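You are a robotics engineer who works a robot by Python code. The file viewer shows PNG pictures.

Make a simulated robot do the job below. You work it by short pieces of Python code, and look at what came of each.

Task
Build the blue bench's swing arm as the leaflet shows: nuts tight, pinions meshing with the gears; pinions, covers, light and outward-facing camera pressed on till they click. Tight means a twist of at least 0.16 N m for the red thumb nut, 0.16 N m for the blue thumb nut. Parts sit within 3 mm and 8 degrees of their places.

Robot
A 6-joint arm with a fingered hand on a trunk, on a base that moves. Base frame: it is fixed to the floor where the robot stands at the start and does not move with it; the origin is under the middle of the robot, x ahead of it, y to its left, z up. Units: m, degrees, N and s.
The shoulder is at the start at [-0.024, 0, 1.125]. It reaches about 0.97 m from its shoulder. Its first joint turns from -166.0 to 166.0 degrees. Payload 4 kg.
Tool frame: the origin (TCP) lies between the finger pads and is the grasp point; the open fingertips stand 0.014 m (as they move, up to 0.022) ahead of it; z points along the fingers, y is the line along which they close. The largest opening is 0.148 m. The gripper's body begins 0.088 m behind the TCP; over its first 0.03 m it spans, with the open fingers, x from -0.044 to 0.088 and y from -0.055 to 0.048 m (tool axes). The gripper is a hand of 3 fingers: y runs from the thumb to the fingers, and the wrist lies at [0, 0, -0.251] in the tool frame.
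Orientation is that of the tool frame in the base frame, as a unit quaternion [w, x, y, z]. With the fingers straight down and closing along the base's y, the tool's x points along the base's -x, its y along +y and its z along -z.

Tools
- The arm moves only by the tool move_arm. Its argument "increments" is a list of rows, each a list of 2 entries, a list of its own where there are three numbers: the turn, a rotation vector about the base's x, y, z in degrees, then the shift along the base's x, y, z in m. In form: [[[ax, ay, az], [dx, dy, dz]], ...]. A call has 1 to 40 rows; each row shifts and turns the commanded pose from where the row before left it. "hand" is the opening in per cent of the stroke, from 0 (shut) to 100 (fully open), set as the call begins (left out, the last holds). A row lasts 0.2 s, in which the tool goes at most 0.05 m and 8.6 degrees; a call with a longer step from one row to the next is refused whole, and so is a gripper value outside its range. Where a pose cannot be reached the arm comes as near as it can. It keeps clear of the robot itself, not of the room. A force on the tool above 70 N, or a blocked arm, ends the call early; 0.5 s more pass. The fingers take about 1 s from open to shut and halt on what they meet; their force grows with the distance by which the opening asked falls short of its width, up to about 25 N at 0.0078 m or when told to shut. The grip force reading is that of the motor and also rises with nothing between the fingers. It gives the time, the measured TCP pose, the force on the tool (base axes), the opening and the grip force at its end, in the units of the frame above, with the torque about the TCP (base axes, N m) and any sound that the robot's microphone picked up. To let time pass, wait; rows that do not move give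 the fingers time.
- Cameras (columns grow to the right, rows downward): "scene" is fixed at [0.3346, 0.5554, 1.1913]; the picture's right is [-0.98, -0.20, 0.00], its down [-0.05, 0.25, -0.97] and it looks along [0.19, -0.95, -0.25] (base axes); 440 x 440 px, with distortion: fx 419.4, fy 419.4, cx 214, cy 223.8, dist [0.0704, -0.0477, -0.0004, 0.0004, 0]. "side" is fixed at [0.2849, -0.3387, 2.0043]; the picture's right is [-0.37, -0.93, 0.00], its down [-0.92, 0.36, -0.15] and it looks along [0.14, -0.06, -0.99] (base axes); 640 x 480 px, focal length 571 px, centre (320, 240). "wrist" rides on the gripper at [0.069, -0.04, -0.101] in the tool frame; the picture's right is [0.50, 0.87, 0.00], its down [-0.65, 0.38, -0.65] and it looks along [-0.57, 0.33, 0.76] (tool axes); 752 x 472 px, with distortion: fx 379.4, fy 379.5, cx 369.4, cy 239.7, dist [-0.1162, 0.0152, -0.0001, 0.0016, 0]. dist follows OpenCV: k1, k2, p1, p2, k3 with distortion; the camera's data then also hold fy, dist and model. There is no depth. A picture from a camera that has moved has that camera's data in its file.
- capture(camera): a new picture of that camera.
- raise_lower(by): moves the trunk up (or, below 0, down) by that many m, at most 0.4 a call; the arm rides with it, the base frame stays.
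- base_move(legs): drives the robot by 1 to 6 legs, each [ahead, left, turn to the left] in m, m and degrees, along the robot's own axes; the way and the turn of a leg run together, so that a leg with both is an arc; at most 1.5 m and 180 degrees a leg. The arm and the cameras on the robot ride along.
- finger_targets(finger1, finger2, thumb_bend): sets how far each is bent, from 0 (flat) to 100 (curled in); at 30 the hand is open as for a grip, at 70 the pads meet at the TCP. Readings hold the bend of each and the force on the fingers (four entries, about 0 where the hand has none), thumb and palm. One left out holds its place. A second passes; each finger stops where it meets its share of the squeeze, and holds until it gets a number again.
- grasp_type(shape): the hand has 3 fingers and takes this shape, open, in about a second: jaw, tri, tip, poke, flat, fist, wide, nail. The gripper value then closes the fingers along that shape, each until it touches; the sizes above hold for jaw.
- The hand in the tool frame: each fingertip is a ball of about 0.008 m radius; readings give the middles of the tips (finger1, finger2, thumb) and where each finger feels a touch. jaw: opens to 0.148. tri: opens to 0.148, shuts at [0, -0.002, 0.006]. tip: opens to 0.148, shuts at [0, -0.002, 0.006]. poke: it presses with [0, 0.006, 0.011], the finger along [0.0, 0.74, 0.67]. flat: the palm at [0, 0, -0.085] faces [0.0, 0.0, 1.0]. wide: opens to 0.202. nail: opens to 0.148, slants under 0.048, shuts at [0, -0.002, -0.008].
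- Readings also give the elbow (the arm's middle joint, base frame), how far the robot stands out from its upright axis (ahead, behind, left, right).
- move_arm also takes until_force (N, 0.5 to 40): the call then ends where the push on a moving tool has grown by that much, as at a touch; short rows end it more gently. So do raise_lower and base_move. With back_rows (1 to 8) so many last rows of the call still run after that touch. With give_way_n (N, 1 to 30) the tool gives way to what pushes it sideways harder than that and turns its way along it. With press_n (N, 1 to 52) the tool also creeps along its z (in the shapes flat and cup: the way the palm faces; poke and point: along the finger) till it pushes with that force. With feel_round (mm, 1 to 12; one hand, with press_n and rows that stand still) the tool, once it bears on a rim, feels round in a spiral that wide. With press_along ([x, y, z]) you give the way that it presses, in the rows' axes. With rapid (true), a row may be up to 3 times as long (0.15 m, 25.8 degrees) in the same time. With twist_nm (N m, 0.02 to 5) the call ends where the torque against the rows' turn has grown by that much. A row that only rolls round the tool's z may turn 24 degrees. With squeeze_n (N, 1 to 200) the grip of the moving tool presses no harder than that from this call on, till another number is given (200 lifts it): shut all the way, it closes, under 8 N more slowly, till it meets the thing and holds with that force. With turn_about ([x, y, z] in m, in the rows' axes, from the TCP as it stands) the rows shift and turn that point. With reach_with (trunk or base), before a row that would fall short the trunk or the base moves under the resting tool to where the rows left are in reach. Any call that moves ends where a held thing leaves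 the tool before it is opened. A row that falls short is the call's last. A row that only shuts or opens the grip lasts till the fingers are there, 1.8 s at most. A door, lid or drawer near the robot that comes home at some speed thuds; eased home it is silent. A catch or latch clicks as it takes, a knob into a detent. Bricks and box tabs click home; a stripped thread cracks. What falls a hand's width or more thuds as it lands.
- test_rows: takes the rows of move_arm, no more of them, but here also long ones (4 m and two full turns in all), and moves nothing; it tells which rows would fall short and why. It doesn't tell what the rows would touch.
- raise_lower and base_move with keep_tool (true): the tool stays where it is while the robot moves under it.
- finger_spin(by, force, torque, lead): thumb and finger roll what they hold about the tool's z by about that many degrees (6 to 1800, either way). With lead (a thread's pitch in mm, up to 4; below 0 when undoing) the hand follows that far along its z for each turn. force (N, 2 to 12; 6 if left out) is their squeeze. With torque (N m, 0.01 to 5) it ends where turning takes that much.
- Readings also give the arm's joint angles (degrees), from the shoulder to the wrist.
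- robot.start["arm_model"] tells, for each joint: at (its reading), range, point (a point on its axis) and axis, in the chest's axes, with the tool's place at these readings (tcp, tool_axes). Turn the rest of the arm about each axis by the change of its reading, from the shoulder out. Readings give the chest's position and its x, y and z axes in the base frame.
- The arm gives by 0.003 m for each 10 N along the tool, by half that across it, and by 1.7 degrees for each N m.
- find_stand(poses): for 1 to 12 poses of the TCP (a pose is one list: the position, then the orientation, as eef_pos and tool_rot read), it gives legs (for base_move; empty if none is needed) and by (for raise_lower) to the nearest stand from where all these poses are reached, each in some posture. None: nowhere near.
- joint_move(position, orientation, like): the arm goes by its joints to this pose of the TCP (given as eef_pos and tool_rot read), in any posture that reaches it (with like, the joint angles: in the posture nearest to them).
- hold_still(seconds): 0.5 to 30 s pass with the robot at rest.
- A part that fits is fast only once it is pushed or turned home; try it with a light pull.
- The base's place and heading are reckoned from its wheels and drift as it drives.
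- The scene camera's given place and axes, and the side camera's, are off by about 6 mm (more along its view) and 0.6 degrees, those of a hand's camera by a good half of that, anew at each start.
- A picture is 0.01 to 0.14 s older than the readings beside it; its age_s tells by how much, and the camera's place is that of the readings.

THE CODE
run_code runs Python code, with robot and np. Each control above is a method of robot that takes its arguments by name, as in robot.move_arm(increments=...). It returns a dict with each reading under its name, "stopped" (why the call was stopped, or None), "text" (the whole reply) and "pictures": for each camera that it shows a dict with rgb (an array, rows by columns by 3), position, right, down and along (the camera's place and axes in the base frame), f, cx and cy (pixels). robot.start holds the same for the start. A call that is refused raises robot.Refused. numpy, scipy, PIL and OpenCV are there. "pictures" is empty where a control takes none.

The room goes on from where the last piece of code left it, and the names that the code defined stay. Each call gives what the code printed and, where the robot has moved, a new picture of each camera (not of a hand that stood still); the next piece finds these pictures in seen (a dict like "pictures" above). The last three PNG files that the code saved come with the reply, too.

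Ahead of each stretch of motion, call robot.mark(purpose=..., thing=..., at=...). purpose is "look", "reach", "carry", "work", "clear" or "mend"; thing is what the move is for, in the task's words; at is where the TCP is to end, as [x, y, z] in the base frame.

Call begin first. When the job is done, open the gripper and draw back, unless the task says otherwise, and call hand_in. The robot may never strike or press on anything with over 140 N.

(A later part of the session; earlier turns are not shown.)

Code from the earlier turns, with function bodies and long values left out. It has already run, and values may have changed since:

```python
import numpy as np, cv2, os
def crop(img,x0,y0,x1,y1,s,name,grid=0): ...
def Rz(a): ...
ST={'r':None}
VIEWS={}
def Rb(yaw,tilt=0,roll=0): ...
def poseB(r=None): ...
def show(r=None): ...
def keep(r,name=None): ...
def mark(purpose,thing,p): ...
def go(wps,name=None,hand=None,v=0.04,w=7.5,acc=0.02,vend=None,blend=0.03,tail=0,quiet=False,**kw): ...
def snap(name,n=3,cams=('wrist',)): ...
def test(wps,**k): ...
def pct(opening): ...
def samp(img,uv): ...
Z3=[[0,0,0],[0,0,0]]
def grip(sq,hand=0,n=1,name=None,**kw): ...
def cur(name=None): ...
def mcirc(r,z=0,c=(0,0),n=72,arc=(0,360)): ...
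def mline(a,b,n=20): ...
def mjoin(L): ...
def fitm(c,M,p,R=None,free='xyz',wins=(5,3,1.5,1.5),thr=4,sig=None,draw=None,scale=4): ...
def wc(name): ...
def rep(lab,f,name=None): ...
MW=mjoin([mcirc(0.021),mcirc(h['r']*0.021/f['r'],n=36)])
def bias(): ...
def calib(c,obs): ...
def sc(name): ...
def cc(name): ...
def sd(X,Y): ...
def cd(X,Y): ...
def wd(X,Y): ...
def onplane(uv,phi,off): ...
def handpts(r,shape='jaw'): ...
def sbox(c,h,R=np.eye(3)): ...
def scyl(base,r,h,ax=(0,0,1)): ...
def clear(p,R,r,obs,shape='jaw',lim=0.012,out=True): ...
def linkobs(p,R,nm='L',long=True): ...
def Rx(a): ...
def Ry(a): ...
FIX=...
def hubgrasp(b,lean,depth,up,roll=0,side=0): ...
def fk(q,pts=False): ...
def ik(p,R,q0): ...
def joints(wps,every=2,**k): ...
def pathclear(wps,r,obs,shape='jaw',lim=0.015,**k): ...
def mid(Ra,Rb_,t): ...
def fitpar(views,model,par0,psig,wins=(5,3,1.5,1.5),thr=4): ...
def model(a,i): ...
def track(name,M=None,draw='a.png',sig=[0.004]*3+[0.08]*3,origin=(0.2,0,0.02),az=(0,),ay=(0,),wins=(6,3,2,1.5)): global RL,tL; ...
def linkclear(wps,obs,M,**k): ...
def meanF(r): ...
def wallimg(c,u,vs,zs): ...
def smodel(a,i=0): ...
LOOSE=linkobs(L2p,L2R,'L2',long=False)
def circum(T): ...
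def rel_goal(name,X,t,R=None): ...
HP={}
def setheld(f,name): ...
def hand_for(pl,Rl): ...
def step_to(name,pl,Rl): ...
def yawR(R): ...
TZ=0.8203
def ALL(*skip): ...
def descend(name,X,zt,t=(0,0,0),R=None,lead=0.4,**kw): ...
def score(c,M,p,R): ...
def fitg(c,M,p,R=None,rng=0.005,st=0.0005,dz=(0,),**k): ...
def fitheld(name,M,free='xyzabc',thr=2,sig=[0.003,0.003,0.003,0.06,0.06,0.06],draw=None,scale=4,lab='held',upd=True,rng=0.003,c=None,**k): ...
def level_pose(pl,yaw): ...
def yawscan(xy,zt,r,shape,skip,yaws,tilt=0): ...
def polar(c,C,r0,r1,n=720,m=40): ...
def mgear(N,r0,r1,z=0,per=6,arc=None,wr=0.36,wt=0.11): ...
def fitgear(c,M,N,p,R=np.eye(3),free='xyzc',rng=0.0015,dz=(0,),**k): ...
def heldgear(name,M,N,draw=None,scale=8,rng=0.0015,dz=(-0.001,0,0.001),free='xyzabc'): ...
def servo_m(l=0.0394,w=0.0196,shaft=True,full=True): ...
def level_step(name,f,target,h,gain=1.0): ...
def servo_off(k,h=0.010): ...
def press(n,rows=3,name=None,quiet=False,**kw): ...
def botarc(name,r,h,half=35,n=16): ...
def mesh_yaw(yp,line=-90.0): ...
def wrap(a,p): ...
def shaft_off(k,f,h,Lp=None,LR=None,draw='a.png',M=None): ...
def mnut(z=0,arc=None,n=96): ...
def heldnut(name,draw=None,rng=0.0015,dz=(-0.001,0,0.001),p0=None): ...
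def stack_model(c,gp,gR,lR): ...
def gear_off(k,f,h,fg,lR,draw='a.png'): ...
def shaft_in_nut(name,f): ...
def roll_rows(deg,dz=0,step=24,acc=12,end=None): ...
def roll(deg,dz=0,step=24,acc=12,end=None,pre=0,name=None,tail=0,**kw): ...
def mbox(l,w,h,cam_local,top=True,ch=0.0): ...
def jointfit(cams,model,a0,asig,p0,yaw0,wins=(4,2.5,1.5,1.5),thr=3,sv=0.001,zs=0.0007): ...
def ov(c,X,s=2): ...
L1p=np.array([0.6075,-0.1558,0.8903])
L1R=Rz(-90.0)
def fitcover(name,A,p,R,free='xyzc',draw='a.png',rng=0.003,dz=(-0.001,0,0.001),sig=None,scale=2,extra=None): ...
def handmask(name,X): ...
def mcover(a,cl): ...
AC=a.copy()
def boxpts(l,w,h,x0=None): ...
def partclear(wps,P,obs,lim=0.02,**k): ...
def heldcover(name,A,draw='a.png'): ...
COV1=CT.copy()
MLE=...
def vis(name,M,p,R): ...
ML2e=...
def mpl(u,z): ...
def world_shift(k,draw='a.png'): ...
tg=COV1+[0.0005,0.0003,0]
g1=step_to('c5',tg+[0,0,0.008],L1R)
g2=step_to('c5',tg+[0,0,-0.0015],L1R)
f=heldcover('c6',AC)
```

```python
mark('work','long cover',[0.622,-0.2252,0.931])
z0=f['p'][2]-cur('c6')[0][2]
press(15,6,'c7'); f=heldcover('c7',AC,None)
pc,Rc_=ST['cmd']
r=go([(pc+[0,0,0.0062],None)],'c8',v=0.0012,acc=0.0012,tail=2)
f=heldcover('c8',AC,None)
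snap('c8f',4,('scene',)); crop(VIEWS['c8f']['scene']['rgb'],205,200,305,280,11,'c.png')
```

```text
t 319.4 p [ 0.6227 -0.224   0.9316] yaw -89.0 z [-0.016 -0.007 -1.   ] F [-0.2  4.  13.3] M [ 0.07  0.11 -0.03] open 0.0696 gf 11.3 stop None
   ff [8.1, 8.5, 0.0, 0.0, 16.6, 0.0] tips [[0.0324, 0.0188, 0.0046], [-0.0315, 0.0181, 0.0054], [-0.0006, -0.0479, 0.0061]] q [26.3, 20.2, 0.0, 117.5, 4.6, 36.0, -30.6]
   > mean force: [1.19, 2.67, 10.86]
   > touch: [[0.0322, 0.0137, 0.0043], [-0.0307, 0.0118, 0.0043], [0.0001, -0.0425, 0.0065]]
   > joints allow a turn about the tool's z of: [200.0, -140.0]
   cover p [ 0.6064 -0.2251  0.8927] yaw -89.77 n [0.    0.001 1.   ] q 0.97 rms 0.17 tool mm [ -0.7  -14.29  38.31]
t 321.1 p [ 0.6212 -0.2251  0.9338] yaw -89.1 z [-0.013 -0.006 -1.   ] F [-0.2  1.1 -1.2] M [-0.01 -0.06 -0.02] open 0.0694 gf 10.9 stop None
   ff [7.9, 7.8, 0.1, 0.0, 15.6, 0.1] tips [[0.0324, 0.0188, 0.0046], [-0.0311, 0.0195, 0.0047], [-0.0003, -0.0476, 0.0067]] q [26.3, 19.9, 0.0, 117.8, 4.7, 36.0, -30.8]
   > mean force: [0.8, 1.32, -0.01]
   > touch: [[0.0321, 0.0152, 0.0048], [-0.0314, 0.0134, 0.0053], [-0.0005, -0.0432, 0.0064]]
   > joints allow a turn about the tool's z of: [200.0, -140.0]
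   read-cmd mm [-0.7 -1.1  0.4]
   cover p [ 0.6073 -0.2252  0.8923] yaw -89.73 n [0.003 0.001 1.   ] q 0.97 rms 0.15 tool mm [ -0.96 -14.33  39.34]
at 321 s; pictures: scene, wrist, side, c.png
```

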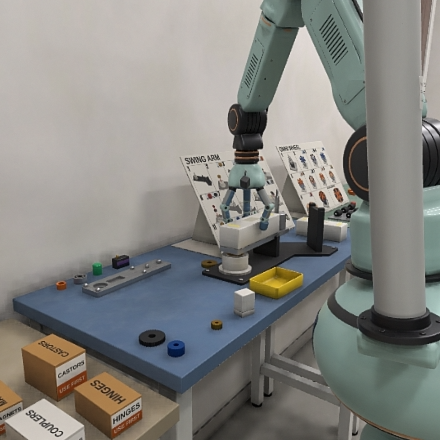

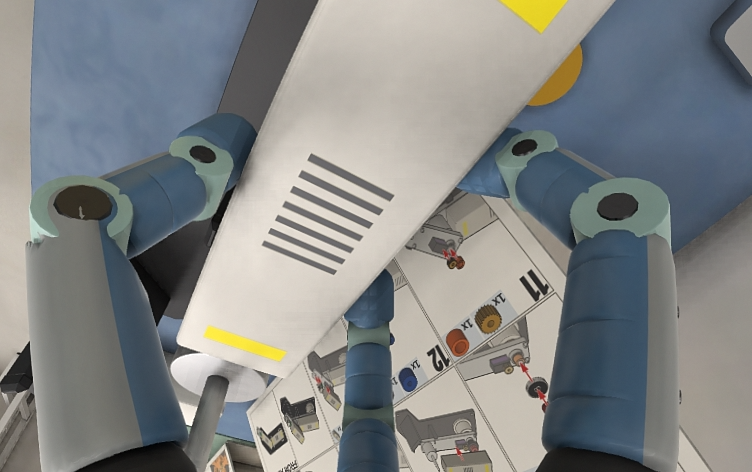

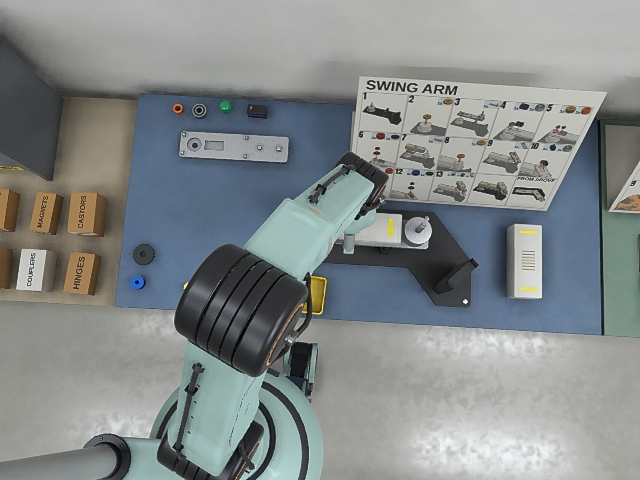

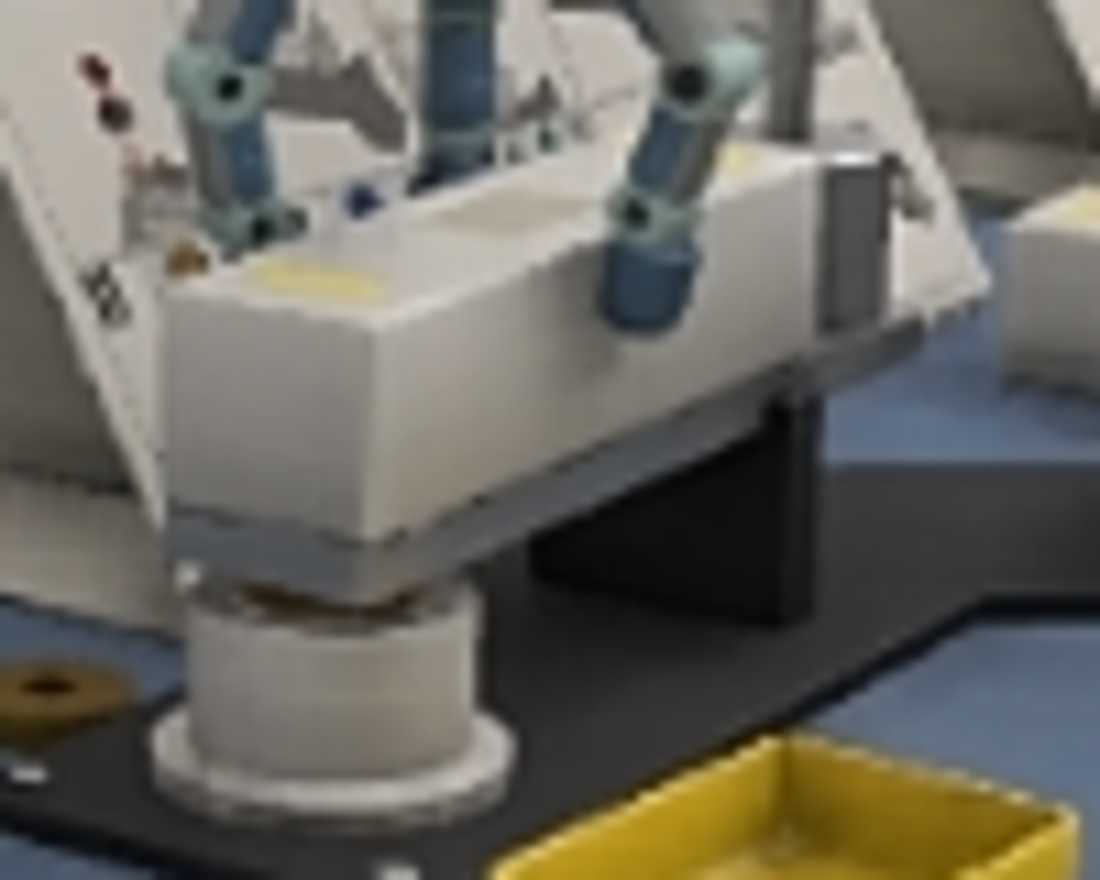

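```python
pc,Rc_=ST['cmd']
r=go([(pc+[0,0,0.0016],None)],'c9',v=0.001,acc=0.001,tail=2)
f=heldcover('c9',AC,None)
FIX['cover1']=sbox(COV1+[0,0,0.0245],[0.099,0.028,0.0245],L1R); LOOSE.pop('cover')
for k in['servo1','servo1s','brgA','pinA','spA','gearA1','nut1']: FIX.pop(k)
for k in['n19','n12','n16','e1']:
    c=wc(k); fw=fitg(c,mjoin([mcirc(0.021,n=60),mcirc(0.0063,n=30)]),[0.6885,-0.1575,0.8285],free='xy',rng=0.003); print(k,fw['p'],fw['q'])
print(FIX['plate'](np.array([[0.66,-0.2,0.83],[0.67,-0.2,0.823],[0.66,-0.09,0.823]])))
```

```text
t 322.2 p [ 0.6215 -0.2252  0.9341] yaw -89.1 z [-0.013 -0.006 -1.   ] F [-1.1  1.7 -2.7] M [-0.02 -0.02  0.01] open 0.0695 gf 11.4 stop None
   ff [7.3, 7.0, 0.0, 0.0, 15.8, 0.0] tips [[0.0324, 0.0188, 0.0046], [-0.031, 0.0179, 0.0043], [-0.0003, -0.0476, 0.0067]] q [26.3, 19.9, 0.0, 117.7, 4.7, 36.1, -30.8]
   > mean force: [-0.6, 2.36, -2.65]
   > touch: [[0.0327, 0.0147, 0.0045], [-0.0307, 0.0126, 0.0044], [-0.0003, -0.0433, 0.0054]]
   > joints allow a turn about the tool's z of: [200.0, -140.0]
   read-cmd mm [-0.5 -1.2 -0.9]
   cover p [ 0.6074 -0.2253  0.8924] yaw -89.78 n [0.003 0.001 1.   ] q 0.97 rms 0.15 tool mm [ -0.84 -14.5   39.53]
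n19 [ 0.6884 -0.1579  0.8285] 0.24444444444444444
n12 [ 0.6886 -0.1578  0.8285] 0.8222222222222222
<string>:40: RuntimeWarning: Mean of empty slice.
numpy/_core/_methods.py:144: RuntimeWarning: invalid value encountered in scalar divide
  ret = ret.dtype.type(ret / rcount)
n16 [ 0.6915 -0.1545  0.8285] 0.0
e1 [ 0.6879 -0.1569  0.8285] 0.25555555555555554
[0.004 0.004 0.007]
at 322 s; pictures: scene, wrist, side
```

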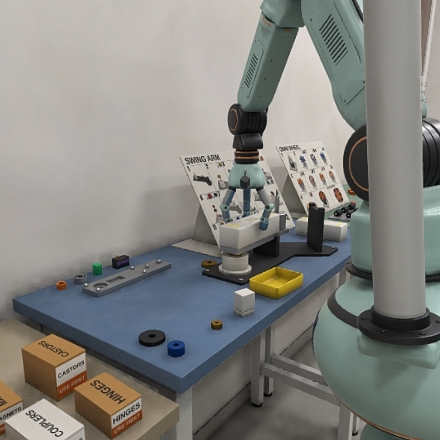

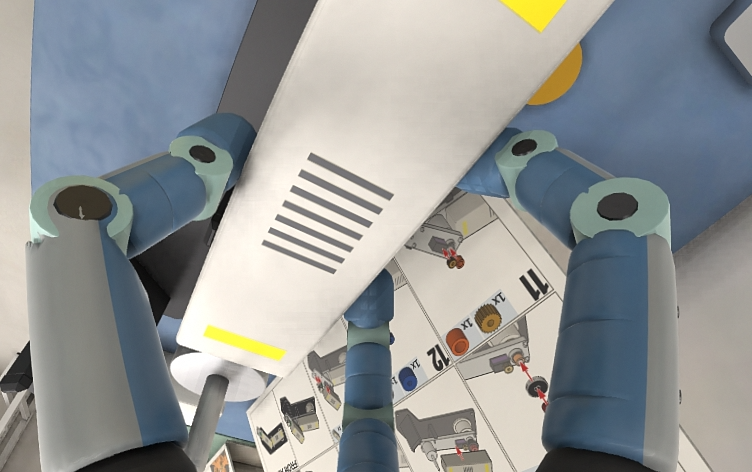

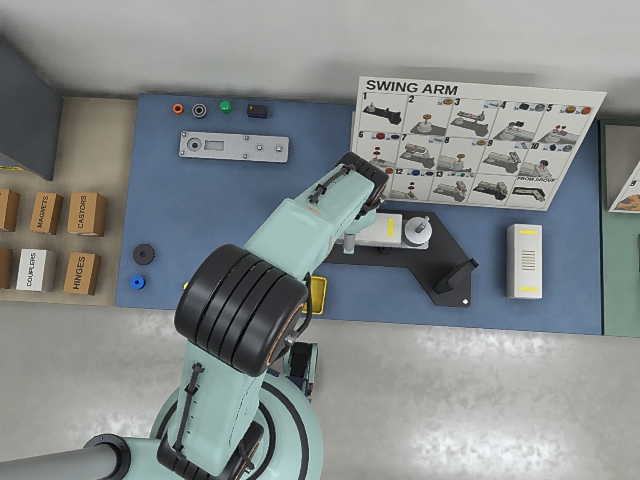

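```python
FIX['plate']=sbox([0.6075,-0.27,TZ+0.003],[0.060,0.172,0.003],Rz(0.44))
W0=np.array([0.6885,-0.1577,0.8283]); LOOSE['washD']=scyl([W0[0],W0[1],TZ],0.021,0.008)
ST['cmd']=((cur('c9')[0]+poseB()[0])/2+[0,0,0.001],ST['cmd'][1]); pc,Rc_=ST['cmd']
top=np.array([0.660,-0.195,0.985]); Rt=Rb(-108)
wps1=[(pc+[0,0,0.035],None),(top,Rt)]
pathclear(wps1,0.0545,ALL(),lim=0.012); clear(top,Rt,0.082,ALL(),'nail',lim=0.03)
sv=ST['cmd']; ST['cmd']=(top,Rt)
hov=np.array([W0[0]+0.008,W0[1],0.853])
wps2=[(np.array([0.695,-0.155,0.975]),Rb(-146)),(hov+[0.002,0.002,0.06],Rb(-150)),(hov,Rb(-150))]
print('r34');pathclear(wps2+[(hov-[0,0,0.030],None)],0.034,ALL(),'nail',lim=0.025,blend=0.02); print('r70'); pathclear(wps2[:1],0.07,ALL(),'nail',lim=0.025); ST['cmd']=sv
SH2=L1p+L1R@[0.2,0,0.044]; print(SH2); yawscan(SH2,SH2[2]+0.001,0.030,'nail',['L1hub','L1sh','L1thr'],range(-135,-104,5))
```

```text
path cover1 f1tip 4.3 [ 0.622 -0.225  0.934]
   clr 
r34
   path plate f2dist 0.3 [ 0.696 -0.158  0.823]
   path bench f1tip 0.7 [ 0.696 -0.158  0.823]
   path washD f2tip 2.1 [ 0.696 -0.158  0.823]
   path cover1 body 15.0 [ 0.696 -0.158  0.835]
   path L1plate f2mid 16.8 [ 0.696 -0.158  0.835]
   path leaf f2dist 20.9 [ 0.696 -0.158  0.823]
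r70
[ 0.6075 -0.3558  0.9343]
   -135 cover1:thdist -1.9 L1plate:f2tip 44.5 lip2b:f2mid 46.3
   -130 cover1:thdist -0.1 L1plate:thtip 44.5 lip2b:f2mid 49.1
   -125 cover1:thdist 2.5 L1plate:thtip 44.5 lip1b:thdist 51.8
   -120 cover1:thdist 5.3 L1plate:f1tip 44.5 lip1a:f1dist 52.8
   -115 cover1:f1dist 2.5 L1plate:f1tip 44.5 lip1a:f1dist 51.8
   -110 cover1:f1dist -0.1 L1plate:f1tip 44.5 lip1a:f1dist 50.9
   -105 cover1:f1dist -1.9 L1plate:f1tip 44.5 lip1a:f1dist 50.2
at 322 s; pictures: none, as the robot has not moved
```

```python
import inspect
for w in wps1: print('1',np.round(w[0],4), round(yawR(w[1]),1))
for w in wps2: print('2',np.round(w[0],4), round(yawR(w[1]),1))
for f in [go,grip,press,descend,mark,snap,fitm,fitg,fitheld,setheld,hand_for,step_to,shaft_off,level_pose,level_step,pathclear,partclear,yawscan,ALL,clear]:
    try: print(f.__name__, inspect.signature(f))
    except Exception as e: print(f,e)
print(ST.keys())
```

```text
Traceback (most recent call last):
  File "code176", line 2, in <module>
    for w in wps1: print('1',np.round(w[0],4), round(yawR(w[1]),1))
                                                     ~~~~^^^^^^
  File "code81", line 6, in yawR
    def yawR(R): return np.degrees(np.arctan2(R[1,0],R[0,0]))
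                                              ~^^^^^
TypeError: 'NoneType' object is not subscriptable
at 322 s; pictures: none, as the robot has not moved
```

```python
import dis
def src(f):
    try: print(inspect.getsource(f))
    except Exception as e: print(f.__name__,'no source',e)
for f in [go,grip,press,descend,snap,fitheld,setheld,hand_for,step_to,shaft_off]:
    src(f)
print(list(FIX.keys()) if isinstance(FIX,dict) else type(FIX)); print(list(LOOSE.keys()) if isinstance(LOOSE,dict) else type(LOOSE))
```

```text
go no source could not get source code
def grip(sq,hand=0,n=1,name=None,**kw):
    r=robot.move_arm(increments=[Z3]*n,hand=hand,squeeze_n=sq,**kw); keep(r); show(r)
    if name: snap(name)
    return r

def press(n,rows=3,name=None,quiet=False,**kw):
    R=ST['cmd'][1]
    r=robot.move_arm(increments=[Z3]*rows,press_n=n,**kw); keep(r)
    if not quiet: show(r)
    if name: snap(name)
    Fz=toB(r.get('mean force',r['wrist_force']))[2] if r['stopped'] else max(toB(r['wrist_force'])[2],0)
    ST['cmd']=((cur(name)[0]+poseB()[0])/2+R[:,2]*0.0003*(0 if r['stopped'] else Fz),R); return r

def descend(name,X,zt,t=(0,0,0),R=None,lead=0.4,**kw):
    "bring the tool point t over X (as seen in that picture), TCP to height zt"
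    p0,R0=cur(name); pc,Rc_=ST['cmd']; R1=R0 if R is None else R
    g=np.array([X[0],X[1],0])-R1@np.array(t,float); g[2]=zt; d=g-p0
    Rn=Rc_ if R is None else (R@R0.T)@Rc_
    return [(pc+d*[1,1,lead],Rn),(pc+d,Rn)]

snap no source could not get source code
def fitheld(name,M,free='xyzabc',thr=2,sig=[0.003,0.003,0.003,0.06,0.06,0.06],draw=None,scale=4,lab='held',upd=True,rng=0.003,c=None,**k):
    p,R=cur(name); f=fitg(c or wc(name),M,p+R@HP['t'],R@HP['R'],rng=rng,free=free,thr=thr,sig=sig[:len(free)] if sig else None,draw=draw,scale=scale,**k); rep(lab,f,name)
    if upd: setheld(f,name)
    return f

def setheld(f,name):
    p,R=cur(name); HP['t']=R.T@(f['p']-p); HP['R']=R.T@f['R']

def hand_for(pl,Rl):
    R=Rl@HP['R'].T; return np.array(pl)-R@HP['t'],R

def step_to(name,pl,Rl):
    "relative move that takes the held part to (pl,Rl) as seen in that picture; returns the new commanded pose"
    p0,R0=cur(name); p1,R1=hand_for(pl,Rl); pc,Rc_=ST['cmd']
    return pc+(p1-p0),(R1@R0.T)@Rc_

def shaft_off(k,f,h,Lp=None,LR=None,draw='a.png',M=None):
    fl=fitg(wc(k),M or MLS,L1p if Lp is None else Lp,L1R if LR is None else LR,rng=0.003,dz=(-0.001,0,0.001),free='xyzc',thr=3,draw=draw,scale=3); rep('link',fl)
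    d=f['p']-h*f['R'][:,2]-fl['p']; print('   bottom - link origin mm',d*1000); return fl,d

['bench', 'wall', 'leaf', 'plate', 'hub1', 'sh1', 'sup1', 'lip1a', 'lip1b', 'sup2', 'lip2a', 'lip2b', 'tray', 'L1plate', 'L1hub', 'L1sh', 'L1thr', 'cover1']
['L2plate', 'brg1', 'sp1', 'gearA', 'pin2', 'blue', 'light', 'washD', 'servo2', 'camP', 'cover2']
at 322 s; pictures: none, as the robot has not moved
```

```python
mark('clear','long cover',wps1[0][0])
r=robot.move_arm(increments=[Z3],hand=pct(0.093)); keep(r); show(r)
r=go(wps1,name='c_up')
print(r['stopped'])
```

```text
t 323.2 p [ 0.6212 -0.2252  0.9339] yaw -89.1 z [-0.013 -0.006 -1.   ] F [ 0.9 -0.  -0.6] M [ 0.03  0.03 -0.02] open 0.0934 gf 0.1 stop None
   ff [0.0, 0.1, 0.0, 0.1, 0.1, 0.0] tips [[0.0459, 0.027, 0.0051], [-0.0471, 0.0272, 0.0054], [-0.0011, -0.0566, 0.0064]] q [26.4, 19.9, 0.0, 117.5, 4.7, 36.3, -30.8]
   > mean force: [0.34, 1.14, -1.07]
   > joints allow a turn about the tool's z of: [200.0, -140.0]
t 324.8 p [ 0.6594 -0.1965  0.9839] yaw -108.3 z [-0.006  0.008 -1.   ] F [-0.5  0.1  0.7] M [-0.    0.01 -0.02] open 0.0918 gf 0.2 stop None
   ff [0.1, 0.0, 0.0, 0.1, 0.1, 0.0] tips [[0.047, 0.0272, 0.0053], [-0.047, 0.027, 0.0062], [0.0002, -0.0549, 0.0063]] q [21.6, 16.9, 0.0, 111.1, 4.3, 45.5, -6.0]
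   > joints allow a turn about the tool's z of: [170.0, -160.0]
   read-cmd mm [-0.6 -1.5 -1.1]
None
at 325 s; pictures: scene, wrist, side
```

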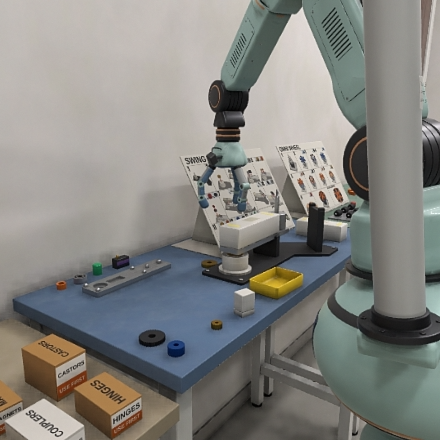

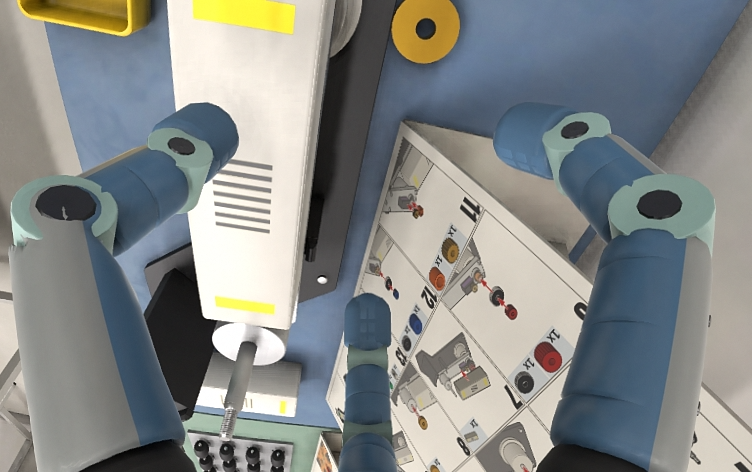

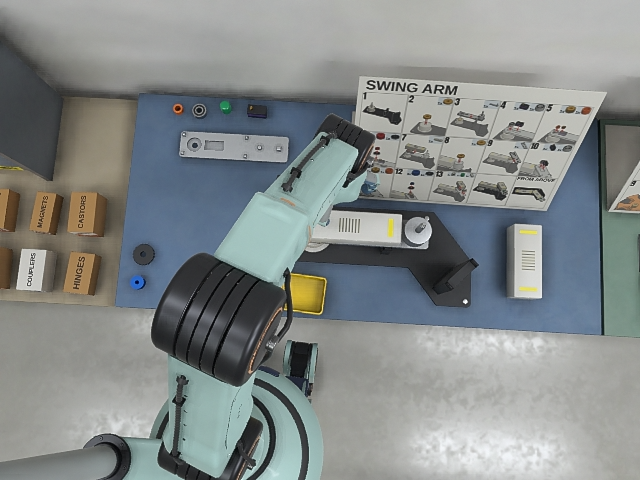

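```python
c=wc('c_up')
print(type(MW), [type(x) for x in (MW if isinstance(MW,(list,tuple)) else MW.values())])
f=fitg(c,MW,W0,np.eye(3),rng=0.005,free='xy',draw='a.png',scale=4); rep('washer',f)
print(W0)
```

```text
<class 'tuple'> [<class 'numpy.ndarray'>, <class 'numpy.ndarray'>]
   washer p [ 0.6891 -0.1589  0.8283] yaw 0.00 n [0. 0. 1.] q 0.85 rms 0.17
[ 0.6885 -0.1577  0.8283]
at 325 s; pictures: a.png
```

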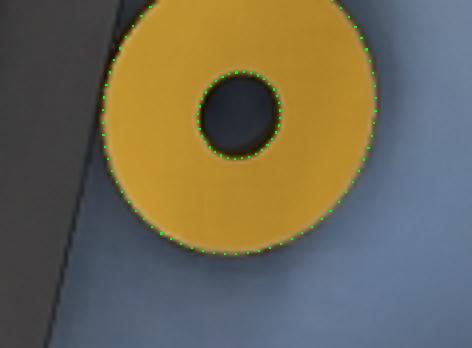

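```python
mark('reach','brass washer',wps2[-1][0])
r=robot.grasp_type(shape='nail'); keep(r); show(r)
r=go(wps2,name='w2_hov',hand=pct(0.052))
c=wc('w2_hov'); f=fitg(c,MW,W0,np.eye(3),rng=0.004,free='xy',draw='a.png',scale=2); rep('washer',f,'w2_hov')
```

```text
t 325.7 p [ 0.6594 -0.1966  0.9838] yaw -108.3 z [-0.005  0.007 -1.   ] F [0.6 0.2 0.1] M [0.01 0.   0.02] open 0.1423 gf 0.0 stop None
   ff [0.0, 0.1, 0.1, 0.0, 0.0, 0.0] tips [[0.0708, 0.0396, 0.006], [-0.0701, 0.0402, 0.0054], [0.0003, -0.0821, 0.0055]] q [21.7, 16.9, 0.0, 111.1, 4.3, 45.5, -6.1]
t 328.3 p [ 0.6963 -0.1567  0.8521] yaw -150.5 z [-0.005  0.004 -1.   ] F [ 0.9 -0.6 -0.7] M [ 0.01 -0.    0.02] open 0.0504 gf 0.0 stop None
   ff [0.0, 0.1, 0.0, 0.0, 0.0, 0.0] tips [[0.0286, 0.0167, -0.0062], [-0.0291, 0.0161, -0.0055], [-0.0002, -0.0344, -0.0066]] q [14.9, 33.6, 0.0, 109.0, 4.2, 30.3, 42.1]
   > joints allow a turn about the tool's z of: [130.0, -210.0]
   read-cmd mm [-0.2  1.  -0.9]
   washer p [ 0.6888 -0.1573  0.8283] yaw 0.00 n [0. 0. 1.] q 0.96 rms 0.36 tool mm [-7.77 -3.1  22.92]
at 328 s; pictures: scene, wrist, side, a.png
```

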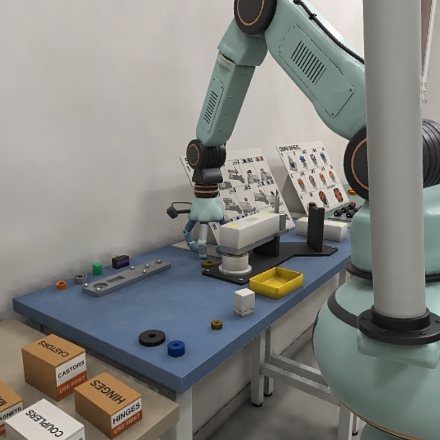

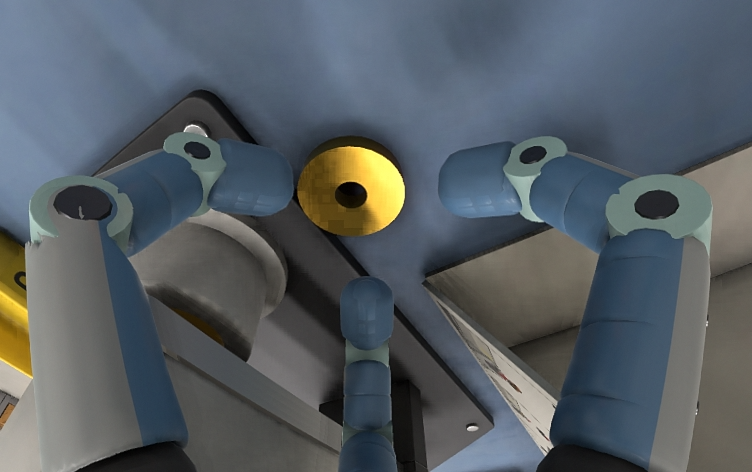

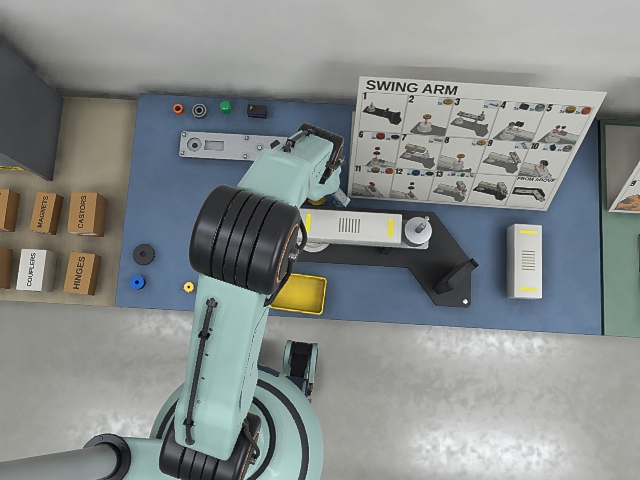

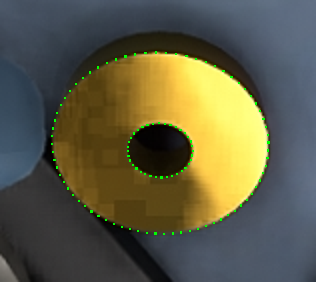

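```python
W0=f['p'].copy()
wps=descend('w2_hov',W0+[0.007,0,0],0.8185)
print(wps[-1][0])
r=go(wps,name='w2_dn',until_force=2.5,v=0.02)
c=wc('w2_dn'); f=fitg(c,MW,W0,np.eye(3),rng=0.004,free='xy',draw='a.png',scale=2); rep('washer',f,'w2_dn')
```

```text
[ 0.6952 -0.1587  0.8203]
t 330.4 p [ 0.696  -0.1585  0.8224] yaw -150.5 z [-0.002  0.004 -1.   ] F [-0.7 -0.2  1.7] M [ 0.01 -0.04 -0.02] open 0.0516 gf 0.1 stop stopped in row 3: the force on the tool changed by as much as was asked; the commanded pose now lies on the row's line, as far along as the tool got
   ff [1.4, 0.6, 0.0, 0.0, 0.0, 0.1] tips [[0.0286, 0.0167, -0.0062], [-0.0288, 0.0166, -0.0061], [0.0003, -0.0333, -0.0057]] q [15.0, 37.3, 0.0, 108.6, 4.6, 27.0, 41.5]
   > touch: [[0.0252, 0.0156, 0.0037], [-0.0249, 0.0175, 0.0026], -]
   > joints allow a turn about the tool's z of: [130.0, -210.0]
   > stopped in row 3: the force on the tool changed by as much as was asked; the commanded pose now lies on the row's line, as far along as the tool got
   read-cmd mm [0. 0. 0.]
   washer p [ 0.6888 -0.1586  0.8283] yaw 0.00 n [0. 0. 1.] q 1.00 rms 0.29 tool mm [-6.62 -4.54 -6.12]
at 330 s; pictures: scene, wrist, side, a.png
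```

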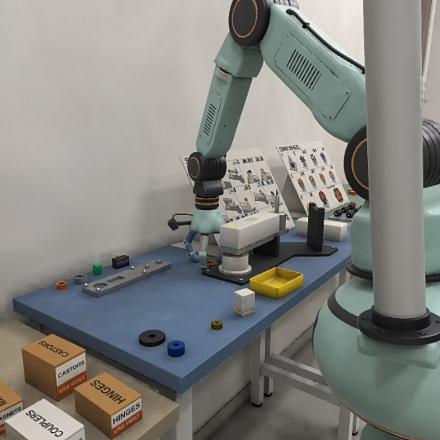

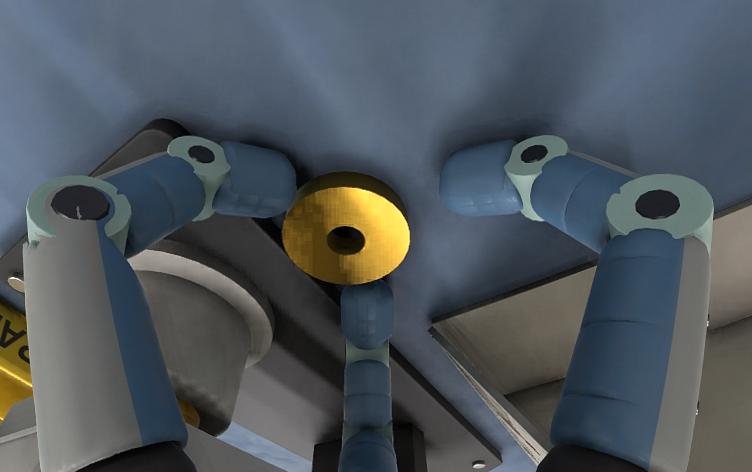

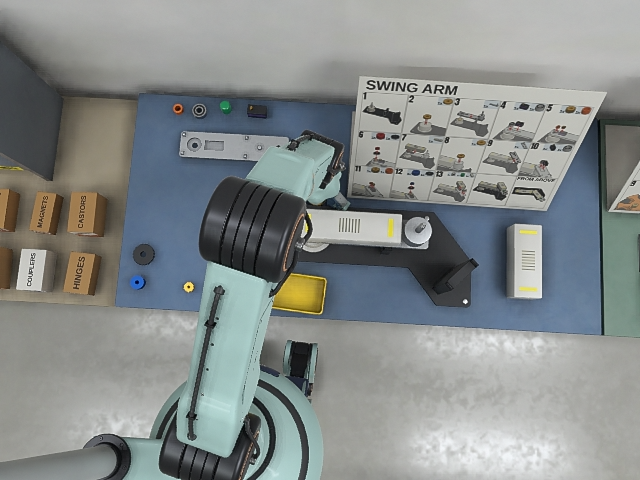

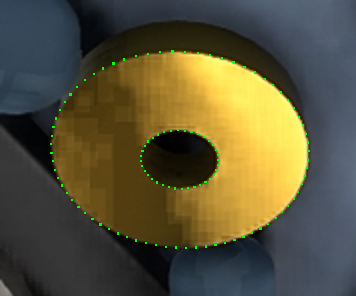

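```python
pc,Rcmd=ST['cmd']
clear(pc+[0.011,0,0.001],Rcmd,0.034,ALL('washD','bench'),shape='nail',lim=0.012)
mark('mend','brass washer',pc+[0.010,0,0.0006])
inc=[[[0,0,0],[0,0,0.0006]],Z3]
r=robot.move_arm(increments=inc,hand=pct(0.041),squeeze_n=5); keep(r); show(r)
ST['cmd']=(pc+[0,0,0.0006],Rcmd)
r=go([(pc+[0.010,0,0.0006],Rcmd)],name='w2_drag',v=0.005,acc=0.003)
c=wc('w2_drag'); f=fitg(c,MW,W0+[0.01,0,0],np.eye(3),rng=0.006,free='xy',draw='a.png',scale=2); rep('washer',f,'w2_drag')
```

```text
clr plate:f2dist 7.3
t 331.7 p [ 0.6949 -0.1592  0.8224] yaw -150.5 z [-0.003  0.005 -1.   ] F [-0.4 -0.1  0.9] M [-0.   -0.01  0.  ] open 0.0387 gf 1.1 stop None
   ff [0.2, 0.8, 0.0, 0.1, 1.3, 0.1] tips [[0.0211, 0.0132, -0.0093], [-0.0235, 0.0129, -0.0095], [0.0002, -0.0264, -0.0073]] q [15.1, 37.3, 0.0, 108.7, 4.8, 27.0, 41.3]
   > touch: [-, [-0.0175, 0.0097, -0.0057], [-0.0017, -0.0208, -0.0069]]
   > joints allow a turn about the tool's z of: [130.0, -210.0]
t 332.8 p [ 0.7054 -0.1585  0.8237] yaw -150.4 z [-0.003  0.005 -1.   ] F [-1.  -0.4  0.1] M [ 0.01  0.04 -0.02] open 0.039 gf 0.8 stop None
   ff [0.0, 0.8, 0.0, 0.0, 0.8, 0.0] tips [[0.0236, 0.0141, -0.0079], [-0.0232, 0.0141, -0.0079], [0.0, -0.0274, -0.0076]] q [14.7, 38.0, 0.0, 106.6, 4.4, 28.3, 42.0]
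   > touch: [-, [-0.0173, 0.0103, -0.0063], [-0.001, -0.021, -0.0052]]
   > joints allow a turn about the tool's z of: [130.0, -210.0]
   read-cmd mm [-0.6  0.   0.7]
   washer p [ 0.7027 -0.158   0.8283] yaw 0.00 n [0. 0. 1.] q 0.69 rms 0.33 tool mm [-2.24 -2.13 -5.85]
at 333 s; pictures: scene, wrist, side, a.png
```

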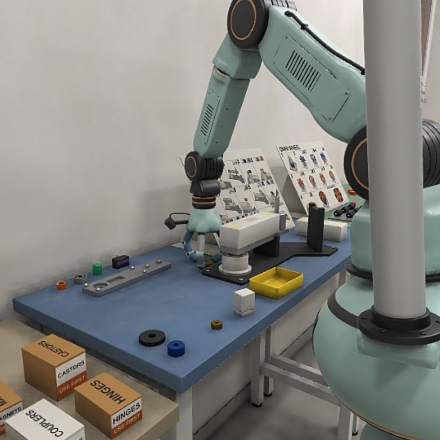

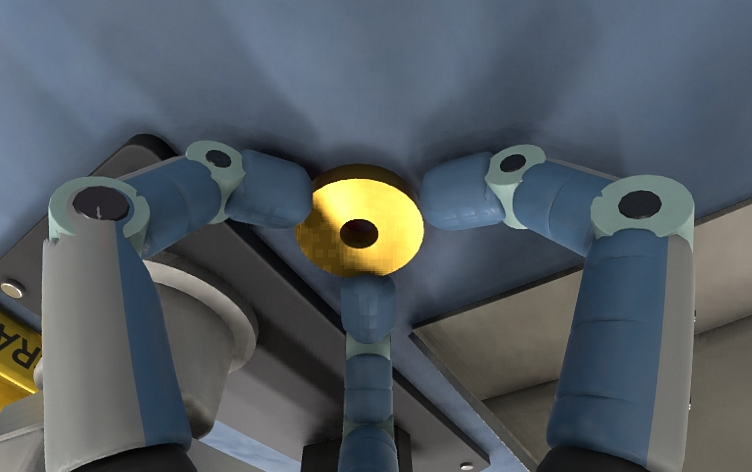

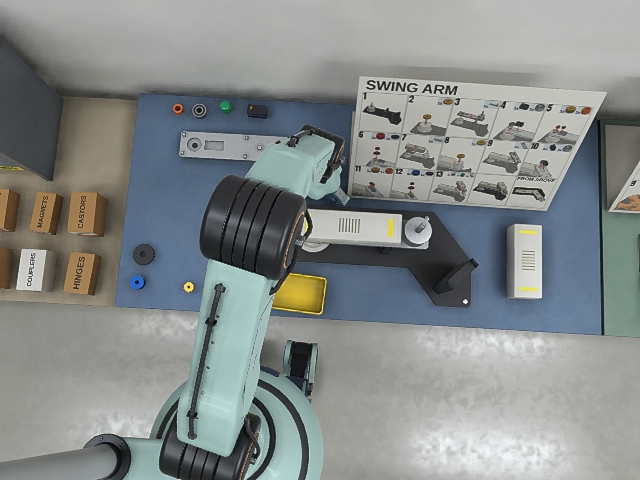

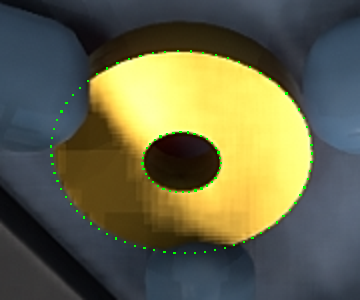

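```python
W0=f['p'].copy()
wps=descend('w2_drag',W0,0.8232)
mark('reach','brass washer',wps[-1][0])
r=go([wps[-1]],hand=pct(0.052),v=0.002,acc=0.002,tail=1)
r=press(4,rows=3,name='w2_pr')
c=wc('w2_pr'); f=fitg(c,MW,W0,np.eye(3),rng=0.003,free='xy',draw='a.png',scale=2); rep('washer',f,'w2_pr')
```

```text
t 333.7 p [ 0.7012 -0.1585  0.8241] yaw -150.5 z [-0.003  0.005 -1.   ] F [ 0.6 -0.2  0.3] M [-0.02 -0.01 -0.02] open 0.0499 gf 0.1 stop None
   ff [0.0, 0.0, 0.0, 0.0, 0.0, 0.1] tips [[0.0285, 0.0168, -0.0062], [-0.0288, 0.0166, -0.006], [-0.0002, -0.0345, -0.007]] q [14.7, 37.7, 0.0, 107.5, 4.5, 27.8, 41.9]
   > joints allow a turn about the tool's z of: [130.0, -210.0]
   read-cmd mm [-1.8 -0.7  0.3]
t 334.8 p [ 0.7011 -0.1579  0.8213] yaw -150.4 z [-0.003  0.001 -1.   ] F [ 1.  -0.5  4.8] M [-0.04  0.    0.  ] open 0.0508 gf 0.1 stop None
   ff [2.4, 2.4, 0.1, 0.1, 0.0, 0.0] tips [[0.0286, 0.017, -0.0061], [-0.0288, 0.0166, -0.006], [-0.0002, -0.0345, -0.007]] q [14.7, 37.8, 0.0, 107.5, 4.4, 27.5, 42.0]
   > mean force: [-0.16, 0.05, 2.6]
   > touch: [[0.0254, 0.0156, 0.0021], [-0.0255, 0.016, 0.0024], -]
   > joints allow a turn about the tool's z of: [130.0, -210.0]
   washer p [ 0.7019 -0.1587  0.8283] yaw 0.00 n [0. 0. 1.] q 0.96 rms 0.26 tool mm [ 0.47  0.32 -6.35]
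at 335 s; pictures: scene, wrist, side, a.png
```

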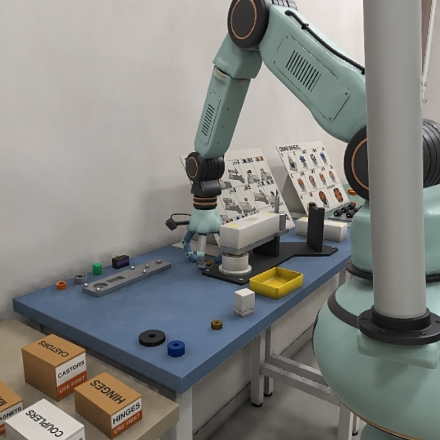

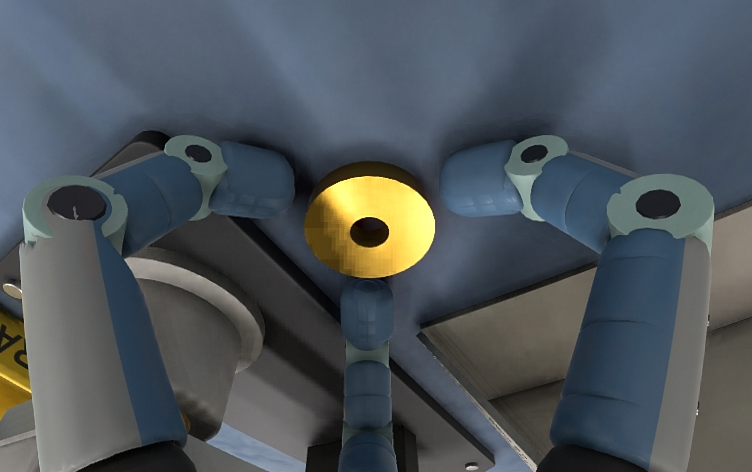

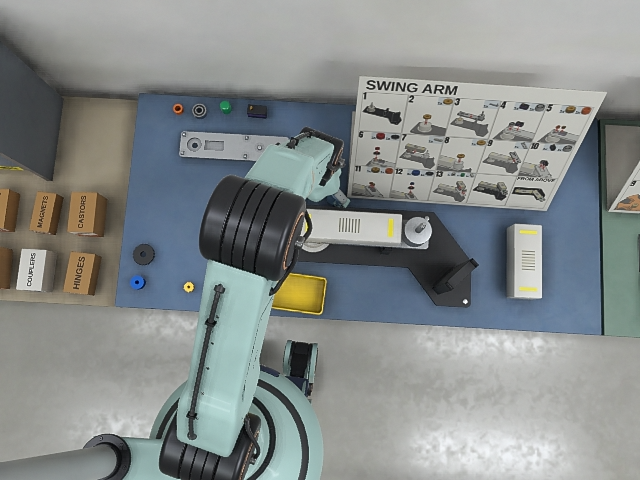

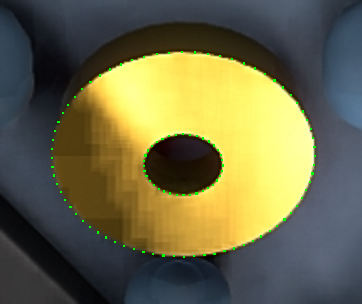

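```python
r=press(8,rows=8,name='w2_g',hand=0,squeeze_n=5)
c=wc('w2_g'); f=fitg(c,MW,W0,np.eye(3),rng=0.003,free='xyzab',sig=[0.003,0.003,0.003,0.06,0.06],draw='a.png',scale=2); rep('washer',f,'w2_g')
```

```text
t 338.0 p [ 0.7019 -0.1589  0.8177] yaw -150.5 z [-0.001  0.002 -1.   ] F [-1.4  0.4 10.4] M [ 0.    0.   -0.01] open 0.0371 gf 5.3 stop None
   ff [8.2, 8.7, 0.0, 0.0, 5.5, 0.1] tips [[0.0207, 0.0116, -0.0093], [-0.0223, 0.0106, -0.0082], [-0.0002, -0.0297, -0.0092]] q [14.7, 38.3, 0.0, 107.3, 4.6, 27.1, 41.8]
   > mean force: [-0.59, 0.43, 7.74]
   > touch: [[0.0157, 0.0105, -0.0052], [-0.0167, 0.0106, -0.0074], [-0.0014, -0.0241, -0.0069]]
   > joints allow a turn about the tool's z of: [130.0, -210.0]
   washer p [ 0.6988 -0.1572  0.8276] yaw 0.00 n [-0.004  0.005  1.   ] q 0.83 rms 0.16 tool mm [-1.8  -2.76 -9.32]
at 338 s; pictures: scene, wrist, side, a.png
```

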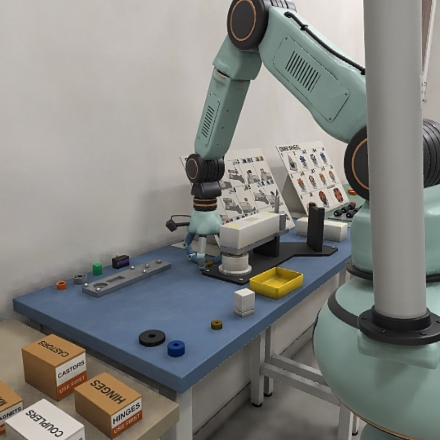

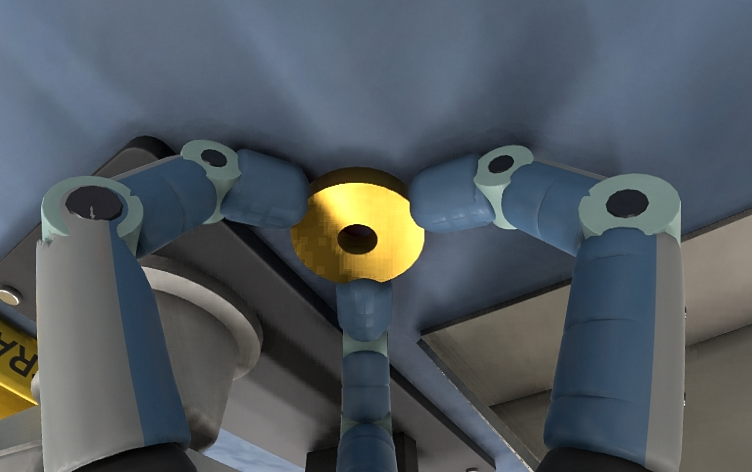

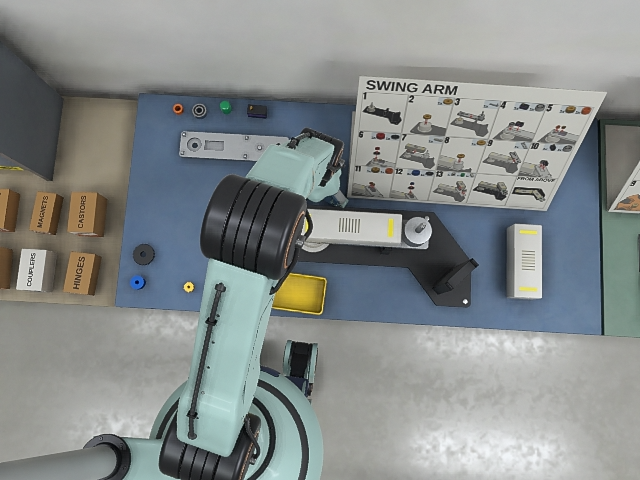

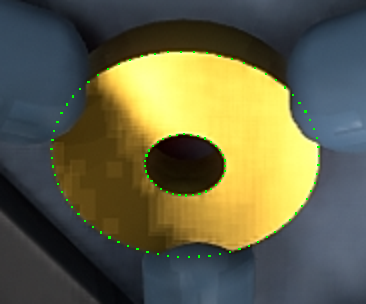

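```python
setheld(f,'w2_g')
pc,Rcmd=ST['cmd']; print(pc)
pl=np.array([0.6075,-0.3558,1.000+0.008+0.009])
Rw=Rb(-120)
ph=pl-Rw@HP['t']; print(ph)
wpsA=[(pc+[0,0,0.026],Rcmd)]
wpsB=[(np.array([0.695,-0.158,0.975]),Rb(-145)),(np.array([0.640,-0.215,1.03]),Rb(-130)),(ph+[0,0,0.012],Rw),(ph,Rw)]
pathclear(wpsA+wpsB,0.029,ALL('washD','bench'),shape='nail',lim=0.02)
test(wpsA+wpsB)
for z in (0.97,0.95,0.935): clear(np.array([ph[0],ph[1],z]),Rw,0.029,ALL('washD','L1sh','L1thr'),shape='nail',lim=0.015); clear(np.array([ph[0],ph[1],z]),Rw,0.034,ALL('washD','L1sh','L1thr'),shape='nail',lim=0.015)
```

```text
[ 0.7018 -0.1588  0.8149]
[ 0.6108 -0.3556  1.0077]
   path plate f2dist 0.4 [ 0.702 -0.159  0.815]
   path leaf f2dist 15.7 [ 0.702 -0.159  0.815]
13 every row is in reach
fingertips at the last pose, as now bent (base frame): [[0.427, -0.576, 1.017], [0.392, -0.601, 1.017], [0.387, -0.555, 1.017]]
   clr 
   clr 
   clr L1hub:thtip 14.5 cover1:thdist 15.0
   clr cover1:thdist 13.4 L1hub:thtip 13.8
   clr L1hub:thtip -0.5 cover1:thdist 4.5
   clr L1hub:thtip 0.2 cover1:thdist 3.1
at 338 s; pictures: scene, wrist, side
```

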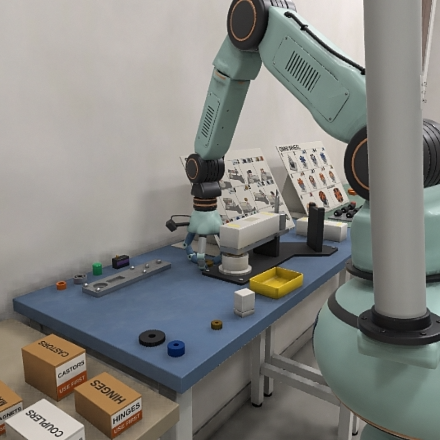

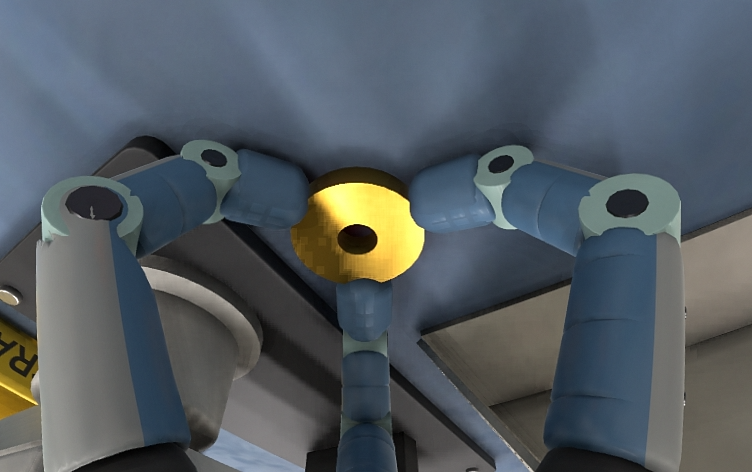

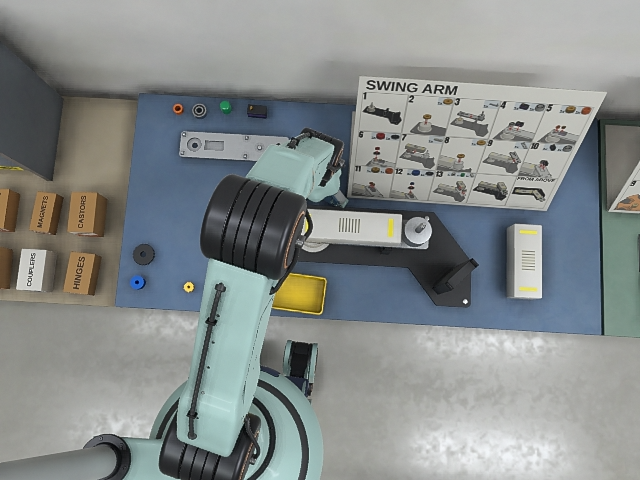

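```python
mark('carry','brass washer',ph)
r=go(wpsA,name='w2_l',v=0.008,acc=0.008)
f=fitheld('w2_l',MW,free='xyzab',draw='a.png',scale=2)
```

```text
t 339.4 p [ 0.7009 -0.1593  0.842 ] yaw -150.4 z [-0.005  0.004 -1.   ] F [ 0.8 -0.4 -1.4] M [-0.   -0.02  0.02] open 0.0361 gf 5.4 stop None
   ff [4.6, 4.5, 0.0, 0.0, 2.5, 0.1] tips [[0.0224, 0.0113, -0.0081], [-0.0221, 0.0116, -0.0085], [0.0002, -0.0286, -0.0091]] q [14.9, 35.4, 0.0, 107.8, 4.3, 29.7, 42.0]
   > touch: [[0.016, 0.01, -0.008], [-0.0169, 0.0097, -0.0081], [-0.0017, -0.0217, -0.0096]]
   > joints allow a turn about the tool's z of: [130.0, -210.0]
   read-cmd mm [-0.9 -0.6  1.1]
   held p [ 0.6986 -0.1574  0.8489] yaw 0.11 n [-0.003 -0.019  1.   ] q 0.85 rms 0.20 tool mm [-1.47 -2.29 -7.94]
at 339 s; pictures: scene, wrist, side, a.png
```

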